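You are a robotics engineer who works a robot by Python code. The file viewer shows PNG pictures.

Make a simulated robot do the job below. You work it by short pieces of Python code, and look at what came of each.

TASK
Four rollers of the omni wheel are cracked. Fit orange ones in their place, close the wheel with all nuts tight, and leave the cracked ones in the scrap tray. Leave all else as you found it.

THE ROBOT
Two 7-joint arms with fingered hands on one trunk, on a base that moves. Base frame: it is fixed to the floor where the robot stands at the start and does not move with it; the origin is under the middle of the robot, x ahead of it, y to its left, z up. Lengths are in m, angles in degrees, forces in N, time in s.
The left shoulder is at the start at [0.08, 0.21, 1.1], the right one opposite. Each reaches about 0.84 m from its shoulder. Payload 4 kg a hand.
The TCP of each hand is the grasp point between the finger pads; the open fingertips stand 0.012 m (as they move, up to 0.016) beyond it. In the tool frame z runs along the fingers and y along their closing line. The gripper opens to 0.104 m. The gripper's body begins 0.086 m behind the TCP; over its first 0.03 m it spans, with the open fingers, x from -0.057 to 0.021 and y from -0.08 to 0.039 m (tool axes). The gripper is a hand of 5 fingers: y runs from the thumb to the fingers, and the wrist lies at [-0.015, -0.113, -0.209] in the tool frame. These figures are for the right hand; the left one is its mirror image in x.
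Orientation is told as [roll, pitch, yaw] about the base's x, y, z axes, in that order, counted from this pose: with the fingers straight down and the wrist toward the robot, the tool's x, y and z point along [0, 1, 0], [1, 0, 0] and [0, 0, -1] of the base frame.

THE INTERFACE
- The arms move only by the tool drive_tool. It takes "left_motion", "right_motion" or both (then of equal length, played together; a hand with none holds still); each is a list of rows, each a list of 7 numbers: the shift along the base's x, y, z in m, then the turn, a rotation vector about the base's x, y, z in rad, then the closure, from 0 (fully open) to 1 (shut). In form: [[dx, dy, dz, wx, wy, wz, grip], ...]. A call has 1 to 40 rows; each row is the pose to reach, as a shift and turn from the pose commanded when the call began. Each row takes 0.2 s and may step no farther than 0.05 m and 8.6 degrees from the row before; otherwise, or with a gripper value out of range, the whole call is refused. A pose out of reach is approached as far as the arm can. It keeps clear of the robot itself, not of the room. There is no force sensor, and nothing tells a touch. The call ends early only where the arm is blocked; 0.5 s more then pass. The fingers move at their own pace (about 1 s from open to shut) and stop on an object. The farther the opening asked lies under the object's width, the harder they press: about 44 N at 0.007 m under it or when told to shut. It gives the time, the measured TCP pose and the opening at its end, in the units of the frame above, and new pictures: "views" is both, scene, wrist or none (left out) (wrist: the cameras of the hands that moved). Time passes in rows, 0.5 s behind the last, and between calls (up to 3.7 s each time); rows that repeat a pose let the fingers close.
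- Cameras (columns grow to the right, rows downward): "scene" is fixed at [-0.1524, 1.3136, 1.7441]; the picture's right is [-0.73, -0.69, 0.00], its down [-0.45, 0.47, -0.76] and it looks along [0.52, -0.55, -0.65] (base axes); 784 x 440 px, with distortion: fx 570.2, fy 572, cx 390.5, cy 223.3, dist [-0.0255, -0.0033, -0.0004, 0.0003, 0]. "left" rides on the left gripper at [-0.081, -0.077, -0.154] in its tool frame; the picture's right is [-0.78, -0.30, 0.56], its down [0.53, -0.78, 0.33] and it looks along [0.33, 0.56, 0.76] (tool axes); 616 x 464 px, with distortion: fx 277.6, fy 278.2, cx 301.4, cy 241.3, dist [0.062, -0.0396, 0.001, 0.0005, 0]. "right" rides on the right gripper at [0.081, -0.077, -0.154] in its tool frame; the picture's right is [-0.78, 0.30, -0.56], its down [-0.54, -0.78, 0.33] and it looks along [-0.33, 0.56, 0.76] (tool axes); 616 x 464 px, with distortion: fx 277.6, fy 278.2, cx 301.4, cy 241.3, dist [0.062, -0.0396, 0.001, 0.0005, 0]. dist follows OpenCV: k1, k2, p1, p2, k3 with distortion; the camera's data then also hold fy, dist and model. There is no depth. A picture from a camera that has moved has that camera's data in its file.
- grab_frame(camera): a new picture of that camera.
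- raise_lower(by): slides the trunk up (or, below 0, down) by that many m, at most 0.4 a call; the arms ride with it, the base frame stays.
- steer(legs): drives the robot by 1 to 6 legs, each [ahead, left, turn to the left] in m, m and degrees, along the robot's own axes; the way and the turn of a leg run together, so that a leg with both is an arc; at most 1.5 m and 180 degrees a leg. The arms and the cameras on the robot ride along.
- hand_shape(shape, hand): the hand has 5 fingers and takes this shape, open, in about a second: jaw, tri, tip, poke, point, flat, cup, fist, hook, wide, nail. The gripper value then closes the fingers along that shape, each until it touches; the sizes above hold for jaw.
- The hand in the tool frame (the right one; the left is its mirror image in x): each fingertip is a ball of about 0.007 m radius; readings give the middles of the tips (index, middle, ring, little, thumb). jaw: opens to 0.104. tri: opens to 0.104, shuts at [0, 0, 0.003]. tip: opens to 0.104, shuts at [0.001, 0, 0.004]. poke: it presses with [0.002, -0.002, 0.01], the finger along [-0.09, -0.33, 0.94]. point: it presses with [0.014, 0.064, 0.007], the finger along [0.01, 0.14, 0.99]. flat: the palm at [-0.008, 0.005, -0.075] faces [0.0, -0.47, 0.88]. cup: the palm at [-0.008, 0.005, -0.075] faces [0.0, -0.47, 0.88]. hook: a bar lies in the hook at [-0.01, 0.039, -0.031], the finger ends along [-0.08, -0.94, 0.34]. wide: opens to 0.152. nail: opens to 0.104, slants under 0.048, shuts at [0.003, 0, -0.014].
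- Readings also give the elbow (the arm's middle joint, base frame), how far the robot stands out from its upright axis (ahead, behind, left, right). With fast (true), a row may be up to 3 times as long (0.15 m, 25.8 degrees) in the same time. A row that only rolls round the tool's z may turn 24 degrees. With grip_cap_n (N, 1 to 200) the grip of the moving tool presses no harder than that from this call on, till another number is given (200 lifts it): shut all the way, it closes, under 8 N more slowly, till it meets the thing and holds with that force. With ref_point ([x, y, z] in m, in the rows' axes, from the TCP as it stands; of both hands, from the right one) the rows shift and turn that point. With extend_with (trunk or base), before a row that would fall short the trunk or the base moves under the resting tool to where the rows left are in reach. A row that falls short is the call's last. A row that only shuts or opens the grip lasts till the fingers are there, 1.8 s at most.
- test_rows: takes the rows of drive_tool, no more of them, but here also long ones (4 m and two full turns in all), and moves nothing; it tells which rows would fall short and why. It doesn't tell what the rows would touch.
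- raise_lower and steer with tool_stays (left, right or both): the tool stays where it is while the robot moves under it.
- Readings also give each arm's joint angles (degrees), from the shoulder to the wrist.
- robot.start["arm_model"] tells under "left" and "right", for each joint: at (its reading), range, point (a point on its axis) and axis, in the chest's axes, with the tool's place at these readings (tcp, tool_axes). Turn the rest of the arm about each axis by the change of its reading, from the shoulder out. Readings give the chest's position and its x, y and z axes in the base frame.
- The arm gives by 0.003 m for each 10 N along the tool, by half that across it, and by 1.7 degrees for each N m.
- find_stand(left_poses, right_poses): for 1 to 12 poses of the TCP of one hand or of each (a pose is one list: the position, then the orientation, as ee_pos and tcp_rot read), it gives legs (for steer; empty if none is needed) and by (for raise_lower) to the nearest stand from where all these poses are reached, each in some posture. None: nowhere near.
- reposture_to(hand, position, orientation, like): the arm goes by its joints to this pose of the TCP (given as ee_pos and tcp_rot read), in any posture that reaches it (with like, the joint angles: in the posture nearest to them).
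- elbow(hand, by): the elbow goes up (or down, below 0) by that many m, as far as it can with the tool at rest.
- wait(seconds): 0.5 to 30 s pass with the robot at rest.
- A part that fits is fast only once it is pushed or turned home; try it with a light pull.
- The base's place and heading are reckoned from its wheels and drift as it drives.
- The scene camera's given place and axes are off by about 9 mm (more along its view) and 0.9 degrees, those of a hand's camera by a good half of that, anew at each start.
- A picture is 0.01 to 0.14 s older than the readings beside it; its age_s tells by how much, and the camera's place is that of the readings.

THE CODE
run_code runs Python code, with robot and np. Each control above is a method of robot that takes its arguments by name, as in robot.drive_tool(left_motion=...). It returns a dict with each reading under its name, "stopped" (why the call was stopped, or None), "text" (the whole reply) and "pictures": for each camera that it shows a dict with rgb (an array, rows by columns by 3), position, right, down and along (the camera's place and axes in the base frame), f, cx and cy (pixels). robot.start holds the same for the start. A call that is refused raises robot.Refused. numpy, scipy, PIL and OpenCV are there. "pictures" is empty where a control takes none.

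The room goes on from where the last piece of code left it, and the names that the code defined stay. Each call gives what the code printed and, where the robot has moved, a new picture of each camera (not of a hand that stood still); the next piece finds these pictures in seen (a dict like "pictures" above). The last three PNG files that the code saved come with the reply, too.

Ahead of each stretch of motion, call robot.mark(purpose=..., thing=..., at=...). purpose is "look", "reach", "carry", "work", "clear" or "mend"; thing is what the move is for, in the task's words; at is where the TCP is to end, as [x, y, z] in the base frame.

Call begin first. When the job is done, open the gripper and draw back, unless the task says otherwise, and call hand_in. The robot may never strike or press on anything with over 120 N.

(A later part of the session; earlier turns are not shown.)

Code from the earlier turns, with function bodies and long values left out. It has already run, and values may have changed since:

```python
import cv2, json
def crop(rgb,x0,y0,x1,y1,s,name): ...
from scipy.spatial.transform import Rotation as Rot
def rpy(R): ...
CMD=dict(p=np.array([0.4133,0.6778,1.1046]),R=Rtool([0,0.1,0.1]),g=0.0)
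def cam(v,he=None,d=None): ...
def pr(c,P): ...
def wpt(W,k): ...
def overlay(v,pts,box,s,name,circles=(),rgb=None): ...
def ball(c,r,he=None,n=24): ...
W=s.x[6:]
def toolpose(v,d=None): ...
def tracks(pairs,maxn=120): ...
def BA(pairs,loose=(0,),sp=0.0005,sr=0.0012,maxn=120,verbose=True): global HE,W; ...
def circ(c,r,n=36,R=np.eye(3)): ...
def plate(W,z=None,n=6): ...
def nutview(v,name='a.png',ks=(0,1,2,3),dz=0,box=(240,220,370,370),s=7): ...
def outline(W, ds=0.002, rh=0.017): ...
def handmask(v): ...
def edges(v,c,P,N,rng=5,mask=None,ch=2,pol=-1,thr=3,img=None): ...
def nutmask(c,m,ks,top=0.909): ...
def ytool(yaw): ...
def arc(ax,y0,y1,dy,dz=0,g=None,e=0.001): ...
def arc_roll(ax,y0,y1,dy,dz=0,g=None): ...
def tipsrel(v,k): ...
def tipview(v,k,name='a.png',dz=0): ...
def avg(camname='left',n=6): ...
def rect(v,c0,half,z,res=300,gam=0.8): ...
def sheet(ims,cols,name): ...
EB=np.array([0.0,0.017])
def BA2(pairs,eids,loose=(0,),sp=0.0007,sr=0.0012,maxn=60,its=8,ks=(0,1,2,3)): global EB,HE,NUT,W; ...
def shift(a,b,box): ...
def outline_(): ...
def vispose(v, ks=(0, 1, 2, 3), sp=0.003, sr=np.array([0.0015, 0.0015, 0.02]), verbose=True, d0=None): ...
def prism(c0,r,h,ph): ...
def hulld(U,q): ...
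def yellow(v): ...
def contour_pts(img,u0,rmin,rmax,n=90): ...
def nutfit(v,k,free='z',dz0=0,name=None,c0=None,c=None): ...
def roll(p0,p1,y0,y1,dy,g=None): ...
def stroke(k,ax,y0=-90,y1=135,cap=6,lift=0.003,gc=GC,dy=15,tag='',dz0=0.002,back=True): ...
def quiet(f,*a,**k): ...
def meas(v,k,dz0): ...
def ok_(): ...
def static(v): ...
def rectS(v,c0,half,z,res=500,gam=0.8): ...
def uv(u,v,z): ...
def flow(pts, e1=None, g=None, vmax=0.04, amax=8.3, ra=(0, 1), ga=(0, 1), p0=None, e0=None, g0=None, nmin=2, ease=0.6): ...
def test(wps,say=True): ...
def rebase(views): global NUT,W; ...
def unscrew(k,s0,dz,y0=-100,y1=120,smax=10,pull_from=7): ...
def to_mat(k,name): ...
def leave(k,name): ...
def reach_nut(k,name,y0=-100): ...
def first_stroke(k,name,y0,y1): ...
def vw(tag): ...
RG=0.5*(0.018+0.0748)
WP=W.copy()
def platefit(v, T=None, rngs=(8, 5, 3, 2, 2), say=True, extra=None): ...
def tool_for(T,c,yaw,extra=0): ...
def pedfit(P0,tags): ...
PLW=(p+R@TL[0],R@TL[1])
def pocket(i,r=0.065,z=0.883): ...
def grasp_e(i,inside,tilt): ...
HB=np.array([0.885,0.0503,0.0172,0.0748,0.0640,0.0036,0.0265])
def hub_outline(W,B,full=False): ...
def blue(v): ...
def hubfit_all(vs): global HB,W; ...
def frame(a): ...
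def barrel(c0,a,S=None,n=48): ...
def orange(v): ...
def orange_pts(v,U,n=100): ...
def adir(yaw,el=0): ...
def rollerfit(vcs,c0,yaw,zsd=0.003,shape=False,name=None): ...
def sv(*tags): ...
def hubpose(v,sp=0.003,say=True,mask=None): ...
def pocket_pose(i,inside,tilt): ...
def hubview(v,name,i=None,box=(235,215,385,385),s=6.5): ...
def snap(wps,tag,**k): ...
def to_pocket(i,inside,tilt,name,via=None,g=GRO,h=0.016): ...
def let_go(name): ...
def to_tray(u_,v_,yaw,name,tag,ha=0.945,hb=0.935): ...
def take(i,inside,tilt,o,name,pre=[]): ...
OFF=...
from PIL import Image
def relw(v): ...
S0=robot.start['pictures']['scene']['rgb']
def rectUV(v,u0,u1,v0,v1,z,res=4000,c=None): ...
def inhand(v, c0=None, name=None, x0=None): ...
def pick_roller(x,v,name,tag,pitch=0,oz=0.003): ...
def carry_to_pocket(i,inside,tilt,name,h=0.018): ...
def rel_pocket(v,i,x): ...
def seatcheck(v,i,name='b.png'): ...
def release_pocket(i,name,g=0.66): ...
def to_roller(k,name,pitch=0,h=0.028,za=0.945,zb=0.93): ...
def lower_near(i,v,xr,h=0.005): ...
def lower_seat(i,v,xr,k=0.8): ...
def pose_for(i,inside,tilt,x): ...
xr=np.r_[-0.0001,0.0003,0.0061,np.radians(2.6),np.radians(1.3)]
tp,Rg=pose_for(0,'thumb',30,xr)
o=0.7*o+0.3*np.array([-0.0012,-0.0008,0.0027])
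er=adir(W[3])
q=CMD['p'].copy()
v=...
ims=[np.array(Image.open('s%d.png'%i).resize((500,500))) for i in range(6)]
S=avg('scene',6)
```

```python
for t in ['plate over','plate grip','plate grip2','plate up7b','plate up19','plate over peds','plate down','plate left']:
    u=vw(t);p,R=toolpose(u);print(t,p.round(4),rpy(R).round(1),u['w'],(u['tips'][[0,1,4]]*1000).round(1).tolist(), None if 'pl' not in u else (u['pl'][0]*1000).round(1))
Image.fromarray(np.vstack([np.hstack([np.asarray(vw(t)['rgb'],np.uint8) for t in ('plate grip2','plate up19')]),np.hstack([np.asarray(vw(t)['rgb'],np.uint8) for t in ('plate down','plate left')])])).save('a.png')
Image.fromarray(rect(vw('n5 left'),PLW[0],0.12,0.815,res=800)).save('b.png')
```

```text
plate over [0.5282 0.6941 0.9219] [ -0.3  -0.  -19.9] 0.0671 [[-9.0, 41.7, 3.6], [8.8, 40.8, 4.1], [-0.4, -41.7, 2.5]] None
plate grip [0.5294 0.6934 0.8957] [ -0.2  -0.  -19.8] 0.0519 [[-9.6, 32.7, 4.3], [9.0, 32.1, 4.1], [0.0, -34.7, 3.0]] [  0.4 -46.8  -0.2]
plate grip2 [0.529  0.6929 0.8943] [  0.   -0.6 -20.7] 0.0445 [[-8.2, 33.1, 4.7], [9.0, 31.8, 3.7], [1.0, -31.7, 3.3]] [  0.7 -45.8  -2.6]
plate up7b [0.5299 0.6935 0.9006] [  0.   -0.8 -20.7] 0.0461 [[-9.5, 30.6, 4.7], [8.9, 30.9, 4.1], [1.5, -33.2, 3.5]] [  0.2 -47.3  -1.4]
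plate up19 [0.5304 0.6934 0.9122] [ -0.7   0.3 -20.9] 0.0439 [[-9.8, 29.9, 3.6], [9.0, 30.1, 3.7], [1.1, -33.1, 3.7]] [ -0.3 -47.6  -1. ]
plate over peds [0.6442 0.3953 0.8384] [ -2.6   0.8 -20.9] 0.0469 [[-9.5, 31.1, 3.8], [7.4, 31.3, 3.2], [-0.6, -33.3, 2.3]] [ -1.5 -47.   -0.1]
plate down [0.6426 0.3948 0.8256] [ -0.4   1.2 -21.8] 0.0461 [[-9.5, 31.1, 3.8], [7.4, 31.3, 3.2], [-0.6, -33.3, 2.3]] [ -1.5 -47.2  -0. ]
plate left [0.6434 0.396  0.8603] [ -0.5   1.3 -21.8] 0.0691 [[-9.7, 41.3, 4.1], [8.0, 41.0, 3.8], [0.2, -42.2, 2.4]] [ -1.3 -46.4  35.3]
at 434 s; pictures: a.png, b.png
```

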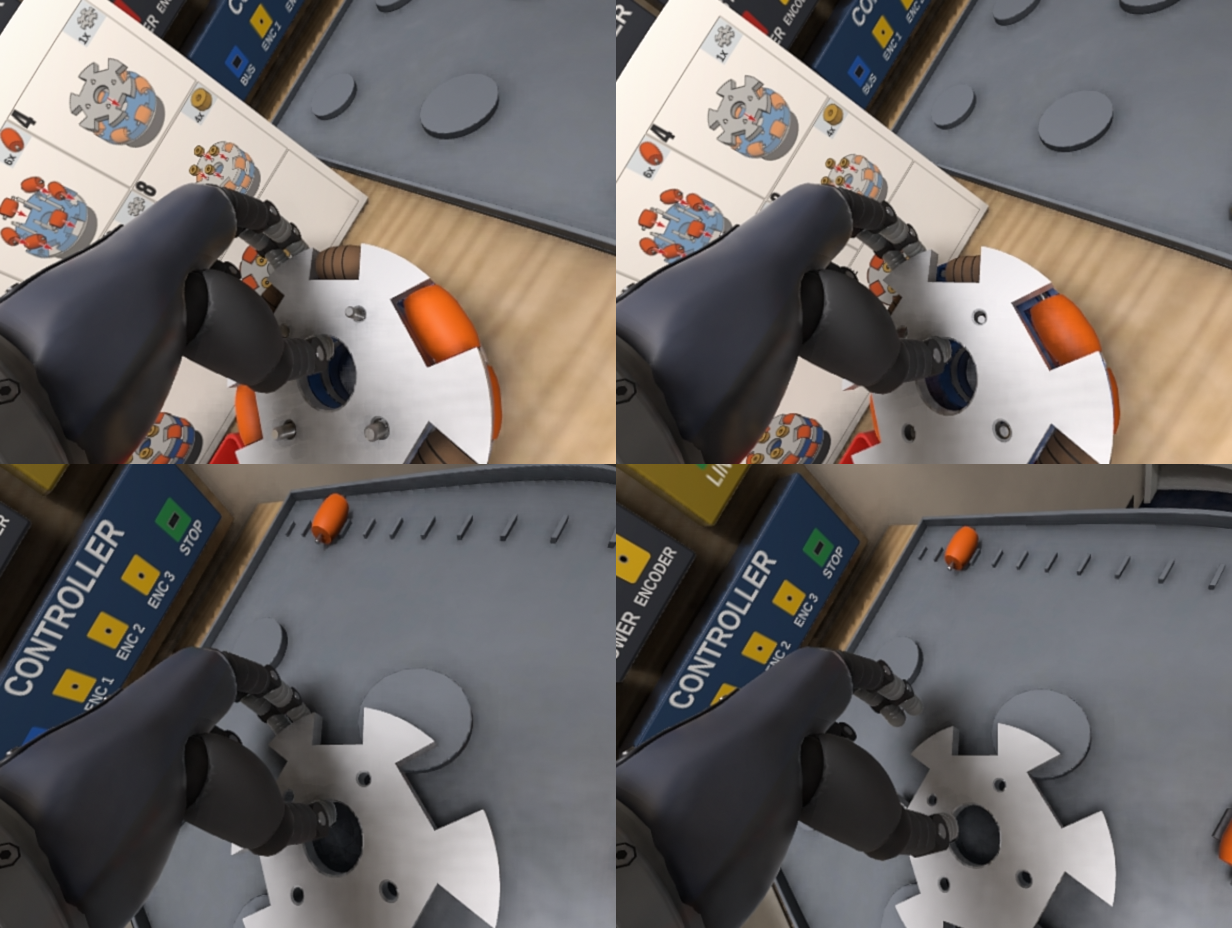

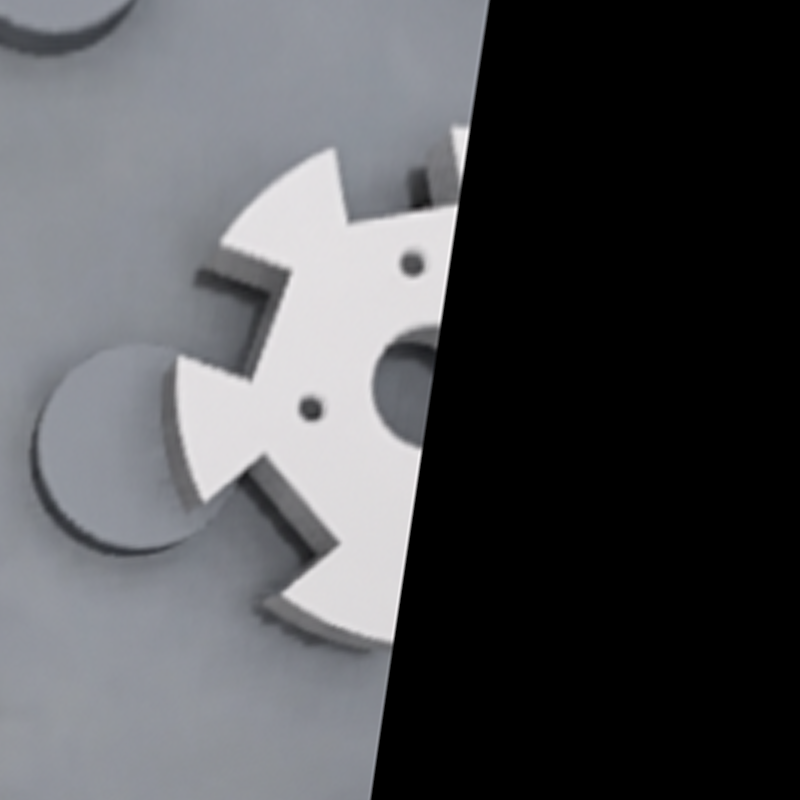

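```python
ya=np.radians(10.05-30); tp=PLW[0]+RG*adir(ya)+[0,0,-0.0022]; e=[0,-1,np.degrees(ya)]
robot.mark(purpose='reach',thing='top plate of the wheel',at=[float(x) for x in tp])
wps=flow([[0.556,0.675,0.95],[0.60,0.50,0.925],tp-OFF+[0,0,0.05],tp-OFF+[0,0,0.024]],e,g=0.345,ra=(0,0.8),ga=(0.45,0.75),vmax=0.038)
if test(wps+[(tp-OFF,None,None)]):
    v=snap(wps,'plate over2'); p,R=toolpose(v); T=platefit(v,(R.T@(PLW[0]-p),R.T@PLW[1])); print(p-CMD['p'],(v['tips'][[0,1,4]]*1000).round(1).tolist())
    def plview(v,name,box=(220,200,520,464),s=3.6): overlay(v,[pr(v['plc'],outline(WP,rh=EB[1])[0]),np.vstack([ball(v['tips'][j],0.007) for j in(0,1,4)])],box,s,name)
    plview(v,'a.png')
```

```text
17 rows: every row is in reach
t 438.1 pos [0.6431, 0.3968, 0.8479] rot [-0.2, -1.0, -19.6] w 0.0668 q [42.4, 53.6, -64.7, 87.9, 43.7, -71.3, 10.5] elb [0.3003, 0.6046, 0.9457] stop None
   rows 16 err mm [-0.975   0.2736  2.6247] deg [-0.19  0.07  0.35]
plate over2 n 231 med 0.11 in tool [ -0.5 -47.6  20.3] world [0.5988 0.4118 0.8264] rpy [-0.03 -0.07 10.15]
[-0.0006 -0.0001  0.0022] [[-9.1, 40.9, 3.7], [8.8, 41.1, 4.0], [-0.6, -41.8, 2.8]]
at 438 s; pictures: scene, left, a.png
```

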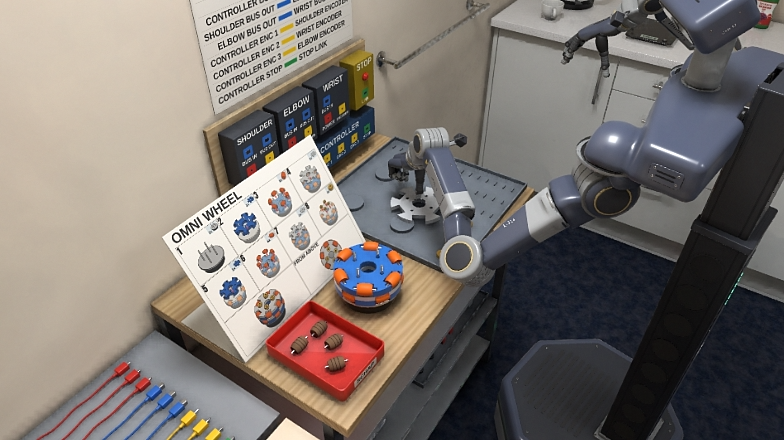

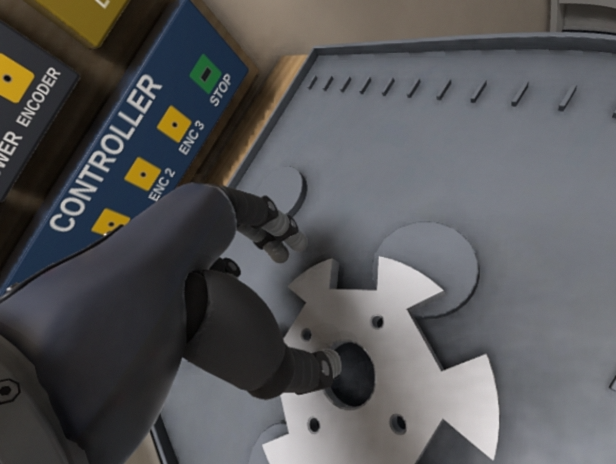

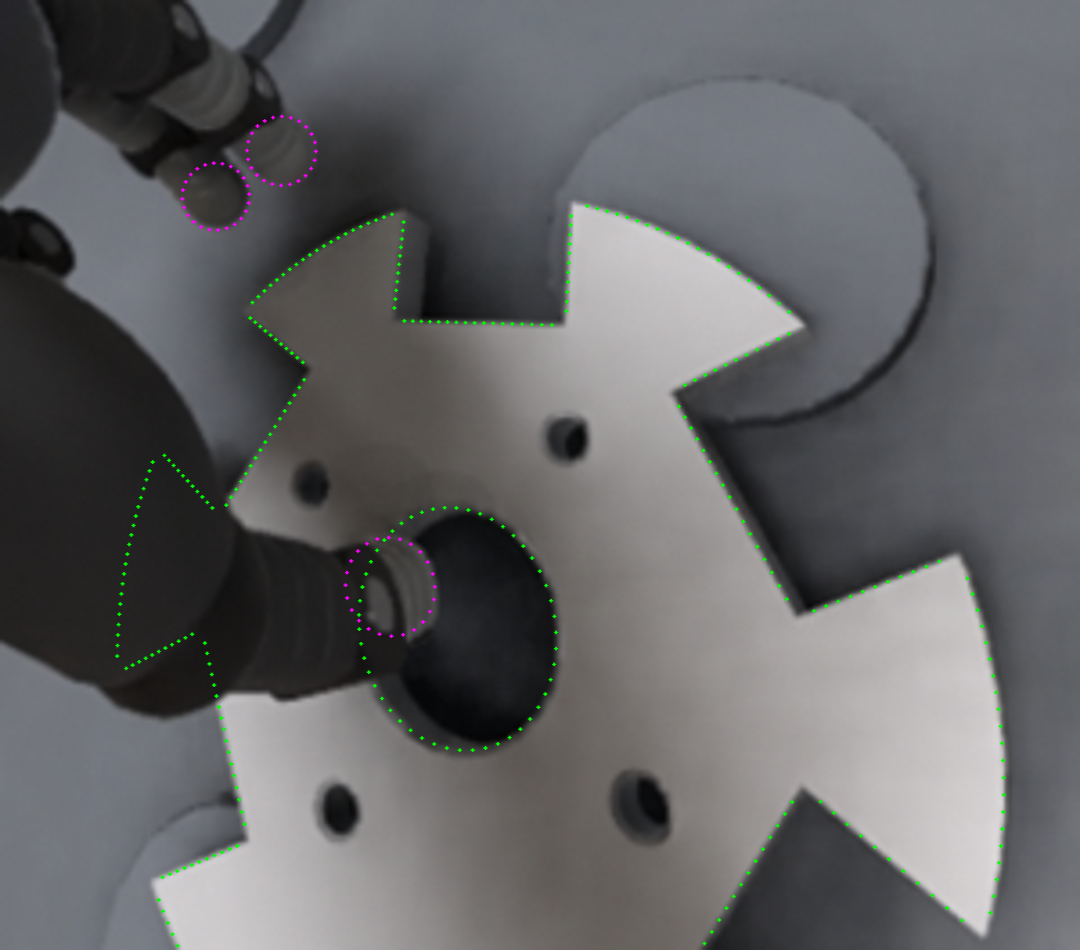

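```python
p,R=toolpose(v); q=CMD['p']+R@(T[0]-np.array([0.0002,-0.0462,-0.0029]))
v=snap([(q+[0,0,0.007],None,None,0.009),(q,None,None,0.004),(None,None,0.60)],'plate grip3',grip_cap_n=30)
T=platefit(v,(np.array([0.0002,-0.0462,-0.0027]),T[1])); print(v['w'],(v['tips'][[0,1,4]]*1000).round(1).tolist()); plview(v,'a.png')
if 0.04<v['w']<0.054 and T[0][2]<-0.001:
    robot.mark(purpose='carry',thing='top plate onto the studs',at=[float(x) for x in CMD['p']+[0,0,0.016]])
    v=snap([(CMD['p']+[0,0,0.006],None,None,0.003),(CMD['p']+[0,0,0.016],None,None,0.005)],'plate up'); T=platefit(v,T); print(v['w'],(v['tips'][[0,1,4]]*1000).round(1).tolist()); plview(v,'b.png')
```

```text
t 440.3 pos [0.6416, 0.395, 0.8255] rot [-0.2, -1.0, -19.6] w 0.0461 q [43.4, 51.8, -67.0, 87.2, 42.4, -68.5, 10.3] elb [0.2946, 0.605, 0.9403] stop None
   rows 5 err mm [-1.3022 -1.1632  3.3959] deg [-0.19  0.07  0.35]
plate grip3 n 196 med 0.11 in tool [ -0.6 -44.5  -2.4] world [0.5996 0.4094 0.827 ] rpy [-0.04 -0.33 11.68]
0.0461 [[-9.6, 32.9, 3.9], [8.7, 33.5, 3.0], [-0.3, -31.5, 2.3]]
t 442.3 pos [0.6427, 0.3959, 0.8398] rot [-0.2, -1.2, -19.8] w 0.0448 q [43.0, 53.3, -65.7, 88.2, 43.5, -70.5, 10.8] elb [0.3002, 0.6056, 0.9436] stop None
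   rows 4 err mm [-0.2022 -0.2632  1.6959] deg [-0.26 -0.12  0.15]
plate up n 177 med 0.1 in tool [ -0.1 -45.9  -1.1] world [0.5993 0.4111 0.8407] rpy [-1.53 -0.85 11.07]
0.0448 [[-9.2, 32.0, 4.3], [8.5, 32.3, 4.2], [0.0, -31.7, 2.7]]
at 442 s; pictures: scene, left, a.png, b.png
```

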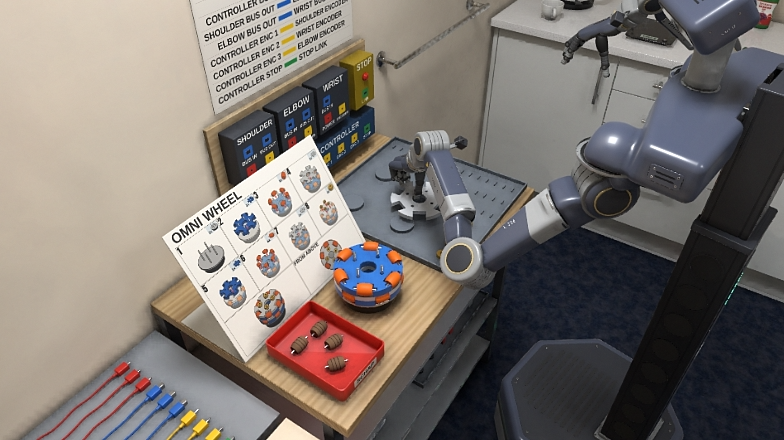

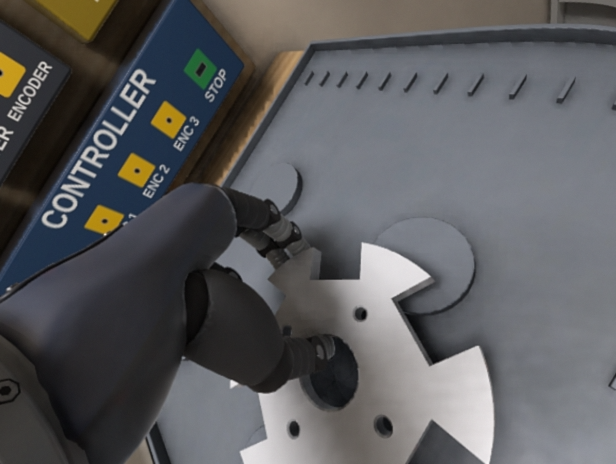

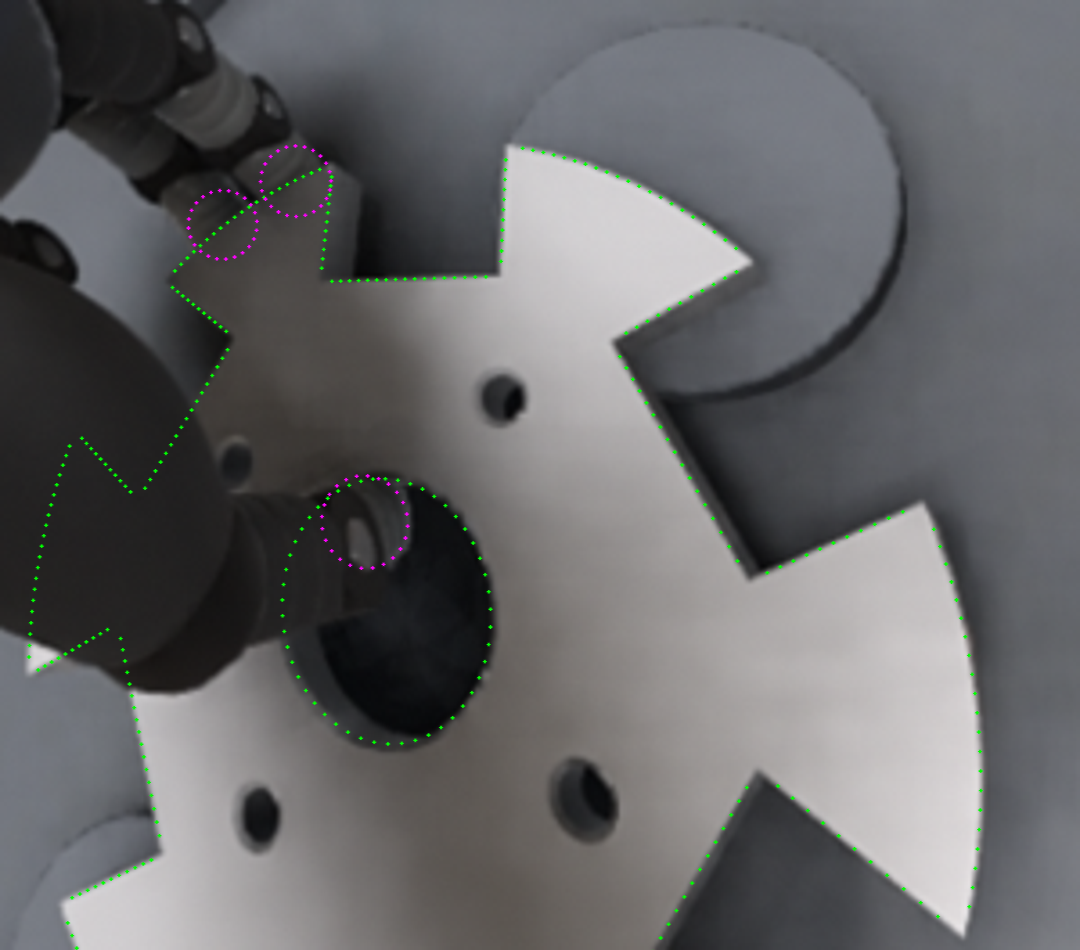

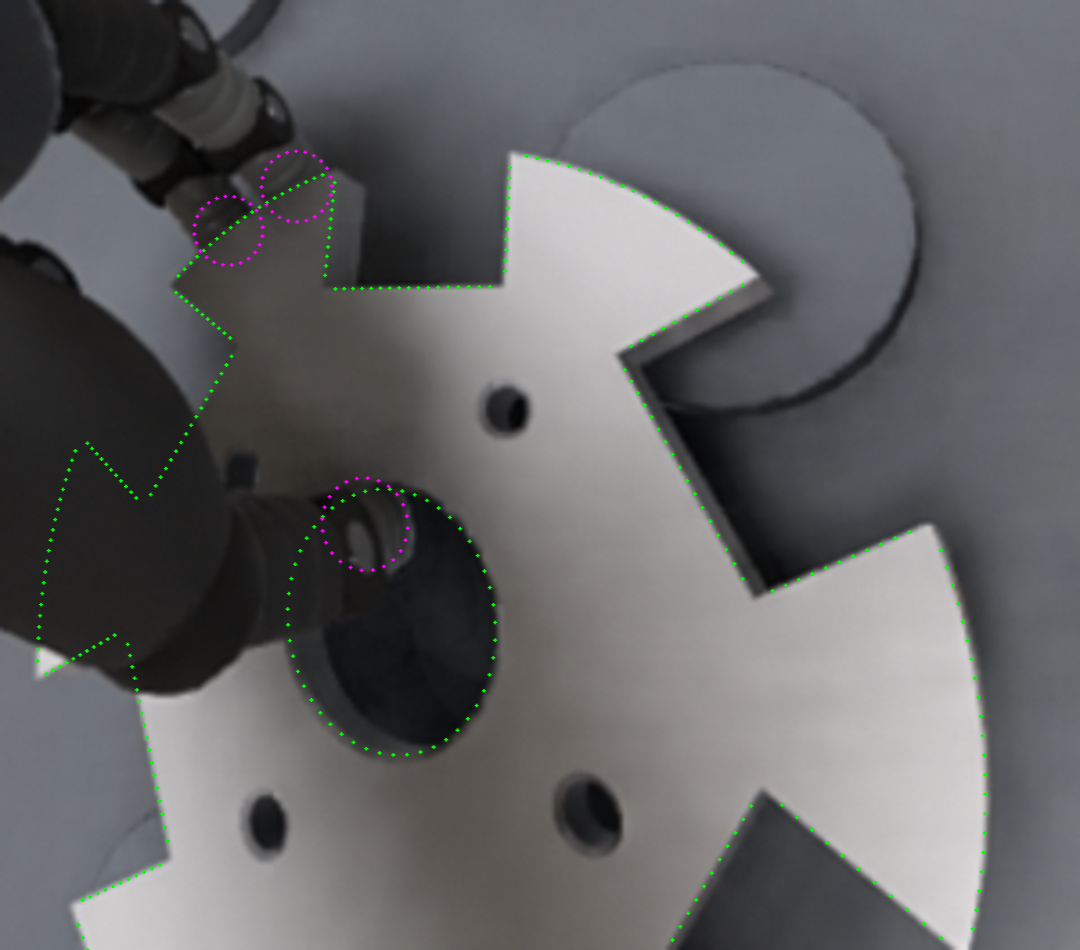

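```python
PC=np.array([W[0],W[1],W[2]])
tp,Rg=tool_for(T,PC,W[3]); print(tp,rpy(Rg))
robot.mark(purpose='carry',thing='top plate onto the studs',at=[float(x) for x in tp])
p=CMD['p']; q=tp-OFF
a=p*0.85+q*0.15+[-0.012,0,0];a[2]=0.89; b=p*0.45+q*0.55+[-0.015,0,0];b[2]=0.935; c=p*0.08+q*0.92;c[2]=0.937
wps=flow([a,b,c,q+[0,0,0.032]],rpy(Rg),ra=(0.1,0.9),vmax=0.024,ease=0.85)
print([w[0].round(3).tolist() for w in wps])
if test(wps+[(q,None,None)]):
    v=snap(wps,'plate above'); T=platefit(v,T); print(v['w'],(v['tips'][[0,1,4]]*1000).round(1).tolist()); plview(v,'a.png')
```

```text
[0.5286 0.6933 0.8945] [  0.6384   0.3562 -21.5158]
[[0.642, 0.398, 0.841], [0.639, 0.401, 0.846], [0.636, 0.405, 0.853], [0.632, 0.411, 0.861], [0.627, 0.419, 0.871], [0.621, 0.428, 0.88], [0.615, 0.44, 0.889], [0.608, 0.453, 0.898], [0.6, 0.47, 0.907], [0.592, 0.489, 0.916], [0.583, 0.509, 0.924], [0.576, 0.53, 0.931], [0.568, 0.551, 0.934], [0.562, 0.572, 0.935], [0.557, 0.593, 0.936], [0.553, 0.614, 0.936], [0.548, 0.633, 0.937], [0.545, 0.65, 0.937], [0.541, 0.663, 0.937], [0.538, 0.674, 0.937], [0.535, 0.682, 0.933], [0.533, 0.688, 0.929], [0.531, 0.691, 0.926], [0.53, 0.694, 0.924]]
25 rows: every row is in reach
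t 448.0 pos [0.528, 0.6928, 0.9272] rot [0.7, 0.4, -21.4] w 0.0448 q [77.7, 61.6, -49.9, 82.3, 72.1, -89.2, -32.9] elb [0.1781, 0.6844, 0.9764] stop None
   rows 24 err mm [-2.0054 -0.7527  3.2781] deg [0.07 0.02 0.12]
plate above n 187 med 0.11 in tool [ -0.1 -45.8  -1. ] world [0.4856 0.7097 0.9285] rpy [ 1.22 -0.58  9.53]
0.0448 [[-9.2, 32.0, 4.3], [8.5, 32.3, 4.2], [1.1, -32.6, 3.0]]
at 448 s; pictures: scene, left, a.png
```

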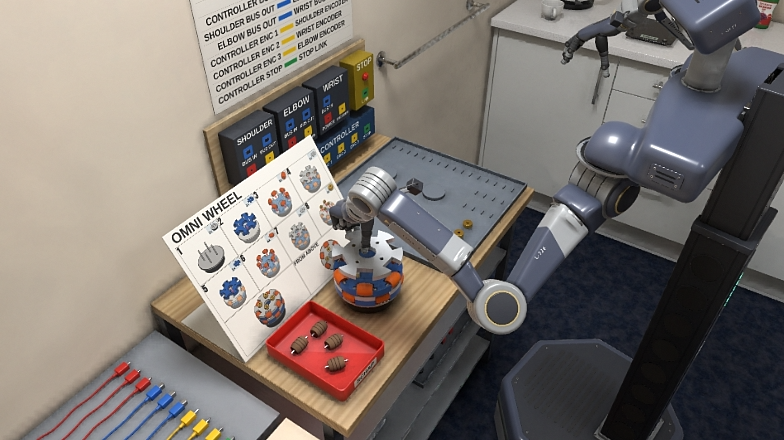

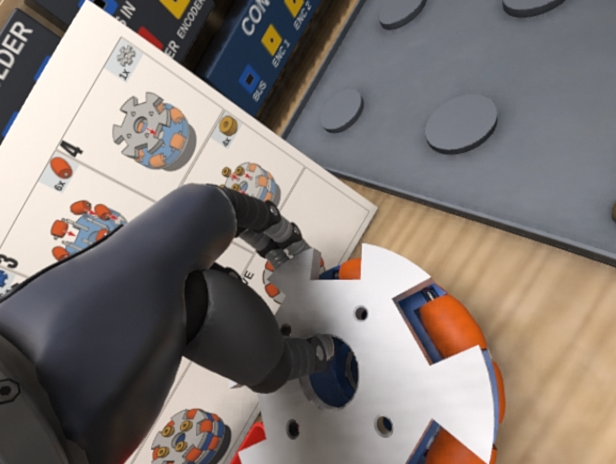

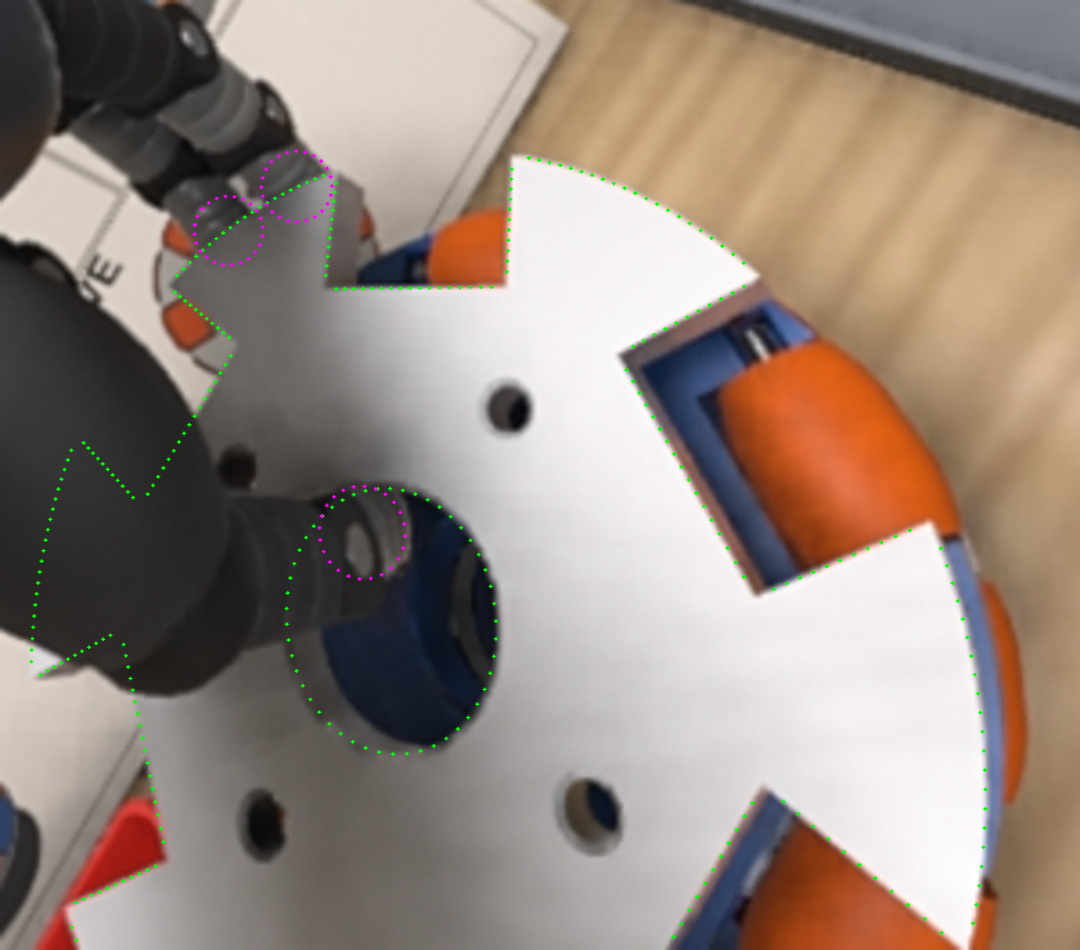

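```python
v['rgb']=avg(n=8).round().astype(np.uint8)
def platemask(v):
    m=handmask(v).copy(); pm=np.zeros_like(m); c=v['plc']
    for z in np.linspace(0,-0.011,6):
        one=np.zeros_like(m); cv2.fillPoly(one,[pr(c,plate(WP,z)).round().astype(np.int32)],255)
        cv2.fillPoly(one,[pr(c,circ(np.array([0,0,z]),0.018)).round().astype(np.int32)],0); pm|=one
    m[cv2.dilate(pm,np.ones((5,5),np.uint8))>0]=0; return m
def plate_rel(v,T):
    p,R=toolpose(v); c=p+R@T[0]; Rw=R@T[1]; print('plate rel seat mm',((c-PC)*1000).round(1),'rpy',Rot.from_matrix(Rw).as_euler('xyz',degrees=True).round(2)); return c,Rw
T=platefit(v,T); plate_rel(v,T)
p,R=hubpose(v,sp=0.001,mask=platemask(v)); plate_rel(v,T)
c=cam(v); st=np.vstack([circ(np.r_[wpt(W,(k,'n',0))[:2],0.9085],0.003) for k in range(4)])
overlay(v,[pr(c,hub_outline(W,HB)[0]),pr(c,st)],(270,225,520,464),4.4,'a.png')
# stud places from the last open view
u=vw('n0 left'); cu=cam(u)
overlay(u,[pr(cu,np.vstack([circ(np.r_[wpt(W,(k,'n',0))[:2],z],0.003) for k in range(4) for z in (0.8852,0.9085)]))],(305,300,435,440),8,'b.png')
```

```text
plate above n 187 med 0.11 in tool [ -0.1 -45.8  -1. ] world [0.4856 0.7097 0.9285] rpy [ 1.22 -0.58  9.53]
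plate rel seat mm [-0.2 -0.3 32.6] rpy [ 1.22 -0.58  9.53]
plate above n 47 med 0.27 d [ 0.7  0.3 -0.8] [ 0.   -0.01 -0.02] err [-0.9 -0.1  2.5] [ 0.07 -0.02  0.15]
plate rel seat mm [ 0.5  0.  31.8] rpy [ 1.22 -0.58  9.51]
at 448 s; pictures: a.png, b.png
```

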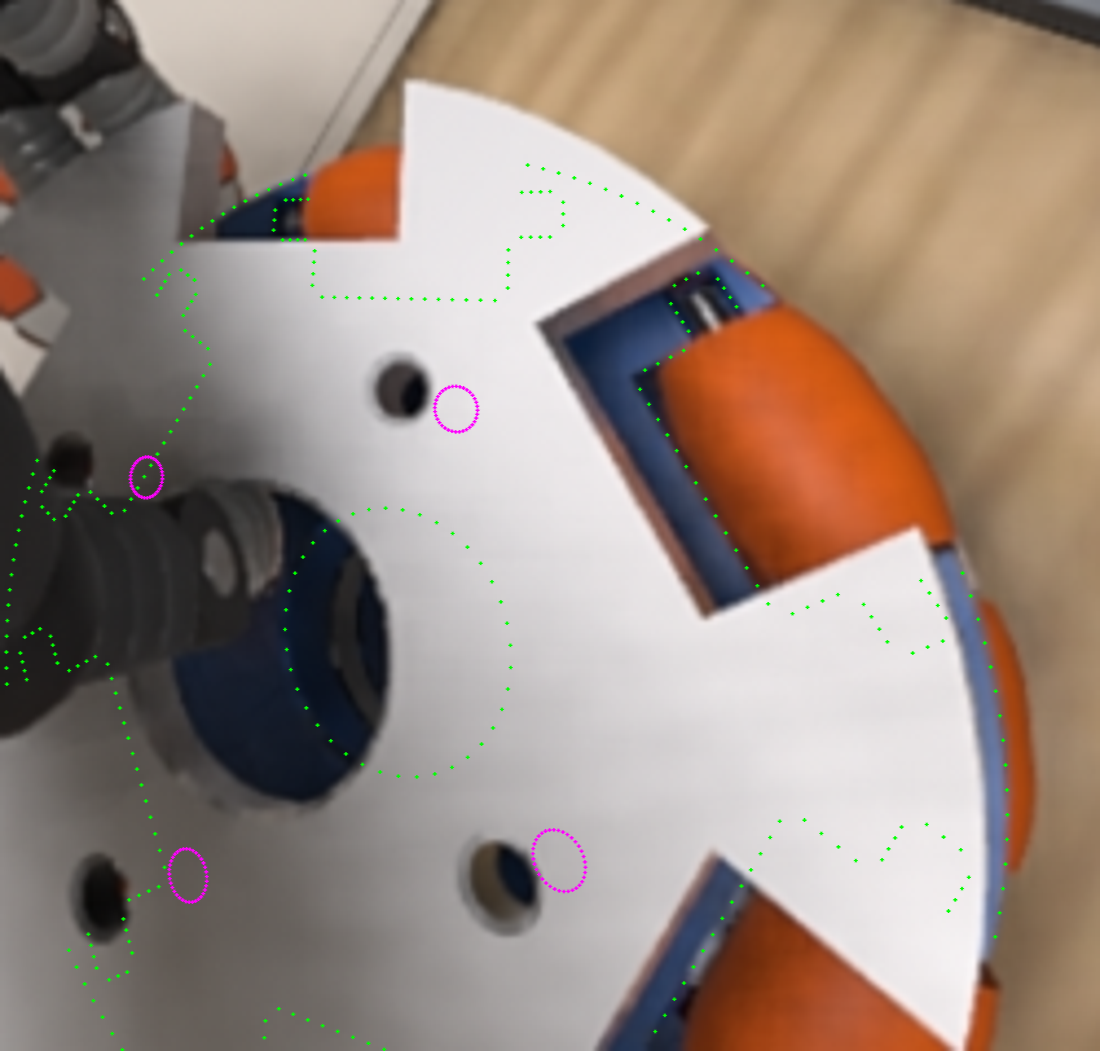

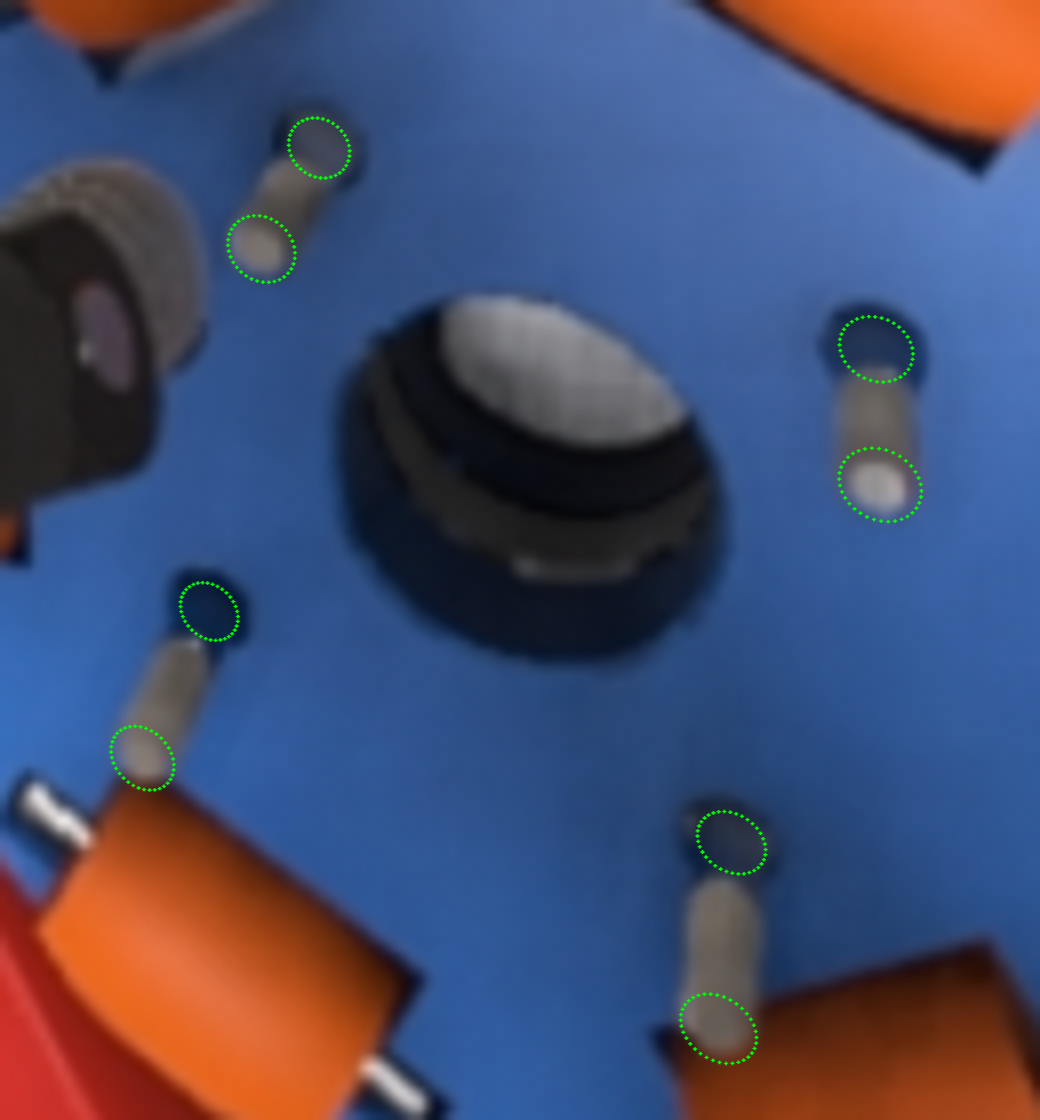

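```python
def plate_cmd(v,T,h,k=1.0):
    p,R=toolpose(v); tp,Rg=tool_for(T,PC+[0,0,h],W[3]+np.radians(0.1)); d=tp-p; d[:2]*=k
    return CMD['p']+d, Rot.from_rotvec(k*Rot.from_matrix(Rg@R.T).as_rotvec()).as_matrix()@CMD['R']
q,Rq=plate_cmd(v,T,0.017)
v=snap([(q+[0,0,0.010],Rq,None),(q,None,None,0.0025)],'plate on studs'); T=platefit(v,T); plate_rel(v,T); hubpose(v,sp=0.001,mask=platemask(v)); plate_rel(v,T); print(v['w']); plview(v,'a.png')
```

```text
t 449.4 pos [0.5283, 0.6928, 0.9118] rot [-1.0, 0.4, -21.3] w 0.0448 q [77.6, 60.1, -50.1, 80.8, 72.1, -88.8, -34.0] elb [0.1778, 0.6831, 0.9706] stop None
   rows 5 err mm [-1.1349 -0.6029  2.5911] deg [-0.2   0.27  0.38]
plate on studs n 195 med 0.12 in tool [ -0.1 -45.9  -1.1] world [0.485  0.7094 0.9135] rpy [-0.16  0.29  9.38]
plate rel seat mm [-0.8 -0.5 17.6] rpy [-0.16  0.29  9.38]
plate on studs n 19 med 0.15 d [0.4 0.  0.1] [-0.   -0.    0.28] err [-1.3 -0.5  3. ] [-0.23  0.26  0.66]
plate rel seat mm [-0.5 -0.7 17.7] rpy [-0.16  0.29  9.66]
0.0448
at 449 s; pictures: scene, left, a.png
```

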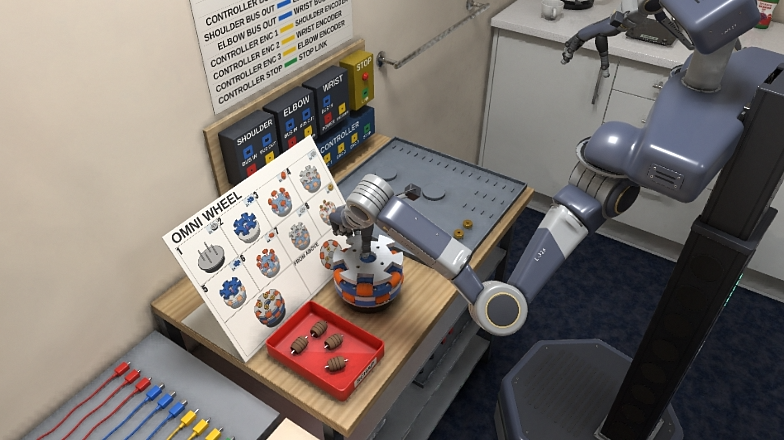

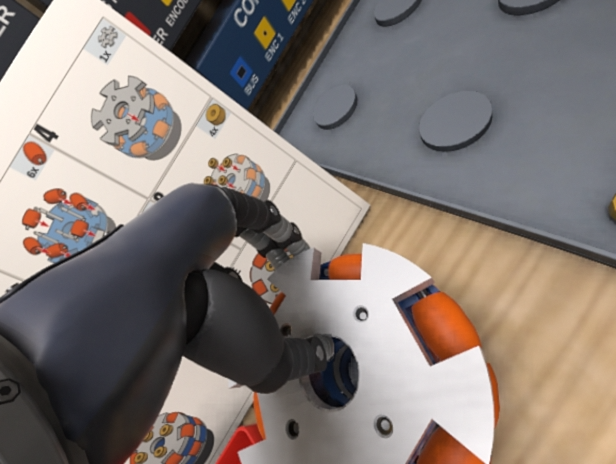

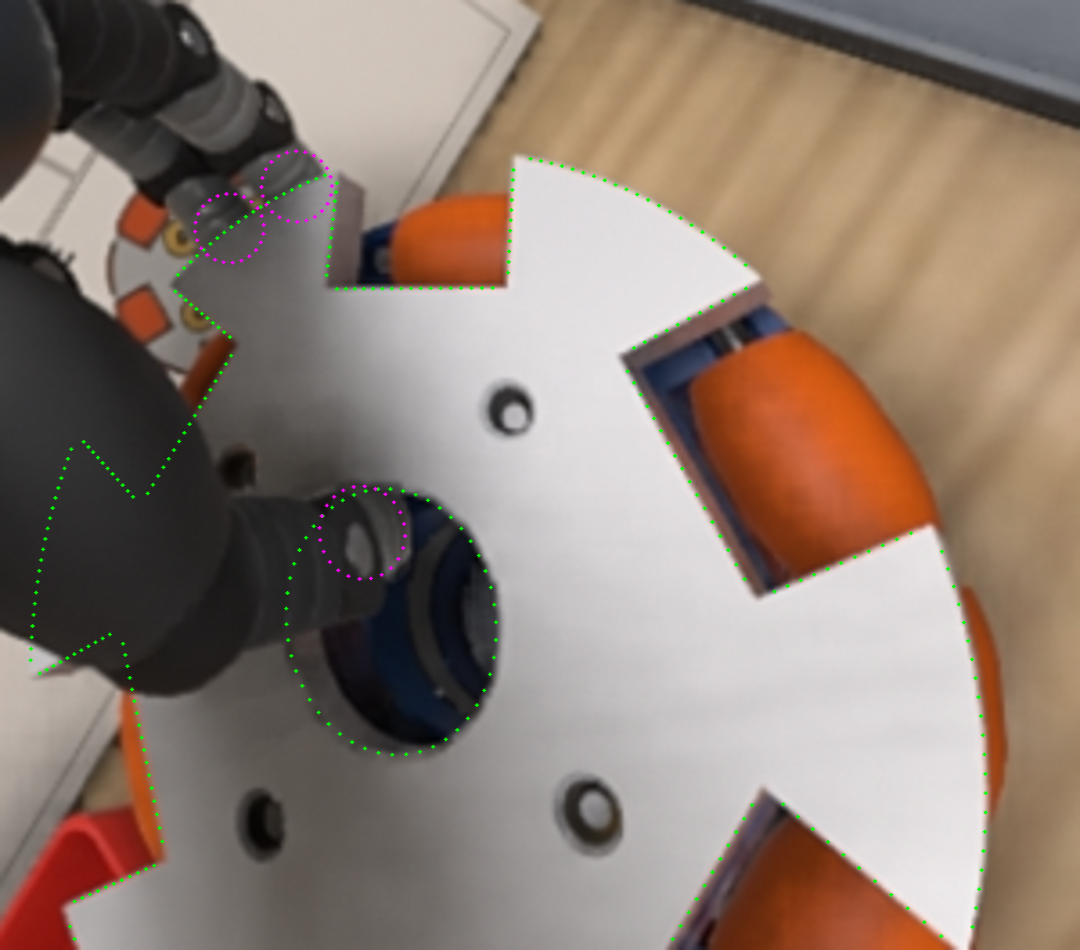

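```python
q=CMD['p']+[0.0005,0.0005,-0.0146]
v=snap([(q,None,None,0.003)],'plate near'); T2=platefit(v,T); plate_rel(v,T2); print(v['w']); plview(v,'a.png')
```

```text
t 450.7 pos [0.5291, 0.6946, 0.8968] rot [-1.1, 0.4, -21.2] w 0.0448 q [78.4, 59.1, -52.0, 80.5, 72.0, -87.0, -34.9] elb [0.1747, 0.6813, 0.966] stop None
   rows 5 err mm [-0.8349  0.6971  2.1911] deg [-0.3   0.31  0.48]
plate near n 201 med 0.11 in tool [ -0.5 -46.   -1. ] world [0.4858 0.7103 0.8986] rpy [-0.41  0.18  9.51]
plate rel seat mm [-0.   0.3  2.7] rpy [-0.41  0.18  9.51]
0.0448
at 451 s; pictures: scene, left, a.png
```

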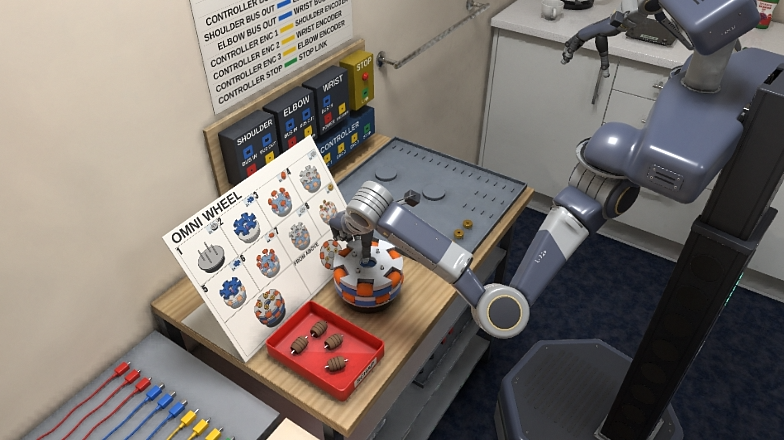

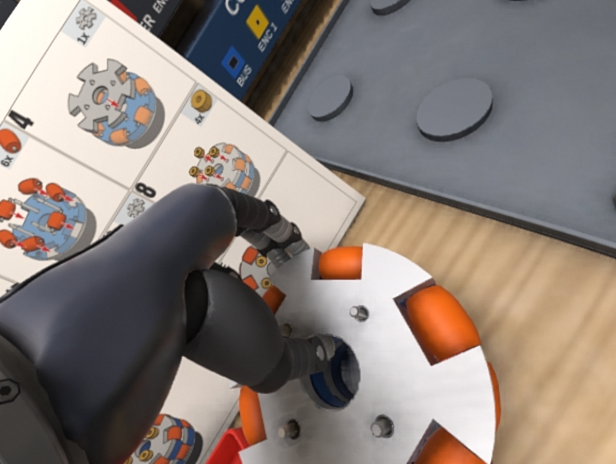

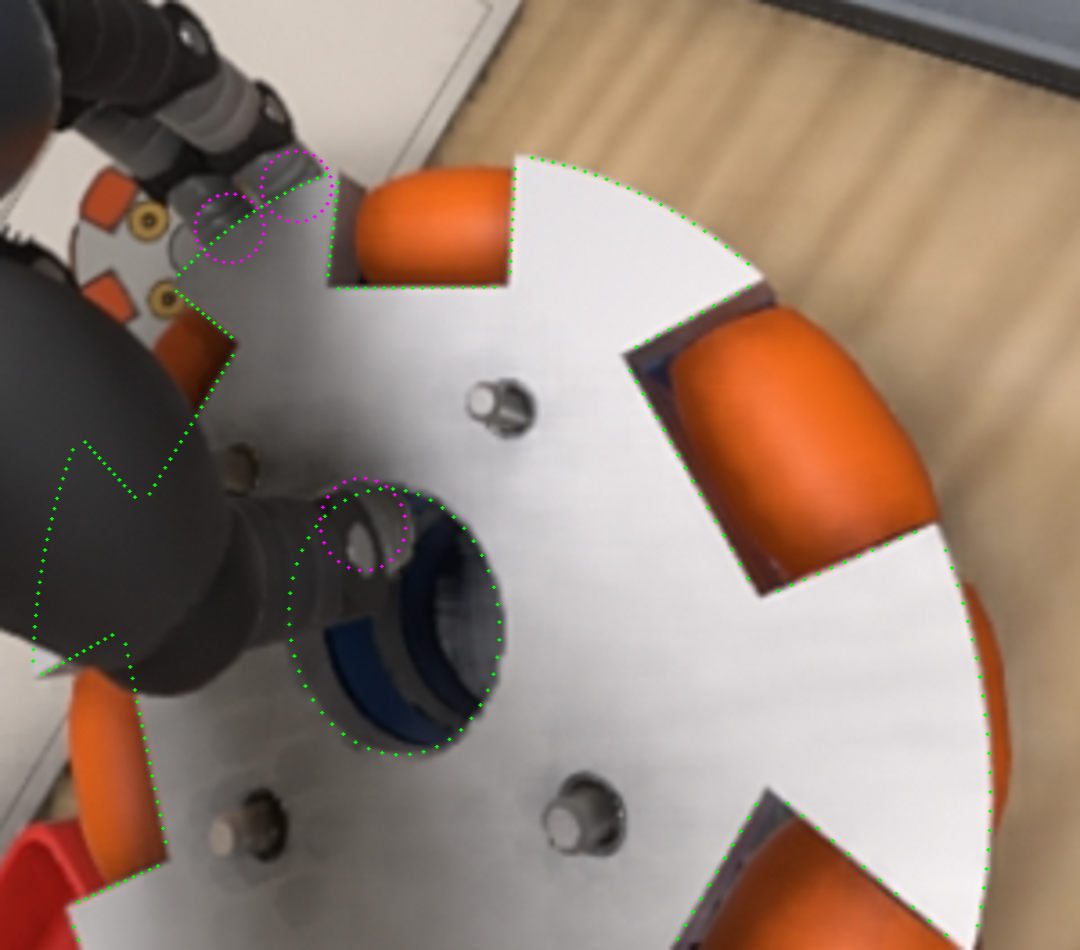

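```python
v=snap([(CMD['p']+[0,0,-0.003],None,None,0.0015)],'plate seated'); T2=platefit(v,T2); plate_rel(v,T2)
robot.mark(purpose='clear',thing='top plate of the wheel',at=[float(x) for x in CMD['p']+[0,0,0.04]])
v=snap([(None,None,0.38),(CMD['p']+[0,0,0.008],None,None),(CMD['p']+[0,0,0.04],None,None,0.016)],'plate left2'); v['rgb']=avg(n=6).round().astype(np.uint8)
p,R=toolpose(v); T3=platefit(v,(R.T@(PC-p),R.T@Rot.from_rotvec([0,0,W[3]]).as_matrix())); plate_rel(v,T3); plview(v,'a.png',box=(240,220,500,464),s=4)
S=avg('scene',6); crop(S,320,230,420,320,9,'b.png'); crop(S0,320,230,420,320,9,'c.png')
```

```text
t 451.3 pos [0.5279, 0.6928, 0.8947] rot [-1.1, 0.4, -21.2] w 0.0448 q [78.5, 58.8, -52.0, 80.5, 71.9, -86.8, -35.1] elb [0.173, 0.6811, 0.9635] stop None
   rows 2 err mm [-2.0349 -1.1029  3.0911] deg [-0.3   0.31  0.48]
plate seated n 199 med 0.11 in tool [ -0.7 -46.   -1. ] world [0.4848 0.7089 0.8961] rpy [-0.45  0.24  9.54]
plate rel seat mm [-1.  -1.   0.2] rpy [-0.45  0.24  9.54]
t 453.9 pos [0.5285, 0.6941, 0.9341] rot [-1.1, 0.5, -21.2] w 0.0648 q [77.1, 63.2, -49.1, 80.6, 74.0, -90.6, -32.2] elb [0.1824, 0.6886, 0.9814] stop None
   rows 4 err mm [-1.4349  0.1971  2.4911] deg [-0.26  0.4   0.48]
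plate left2 n 244 med 0.09 in tool [  0.7 -45.3  38. ] world [0.4858 0.7107 0.8968] rpy [ 0.04 -0.1   9.61]
plate rel seat mm [-0.   0.8  0.9] rpy [ 0.04 -0.1   9.61]
at 454 s; pictures: scene, left, a.png, b.png, c.png
```

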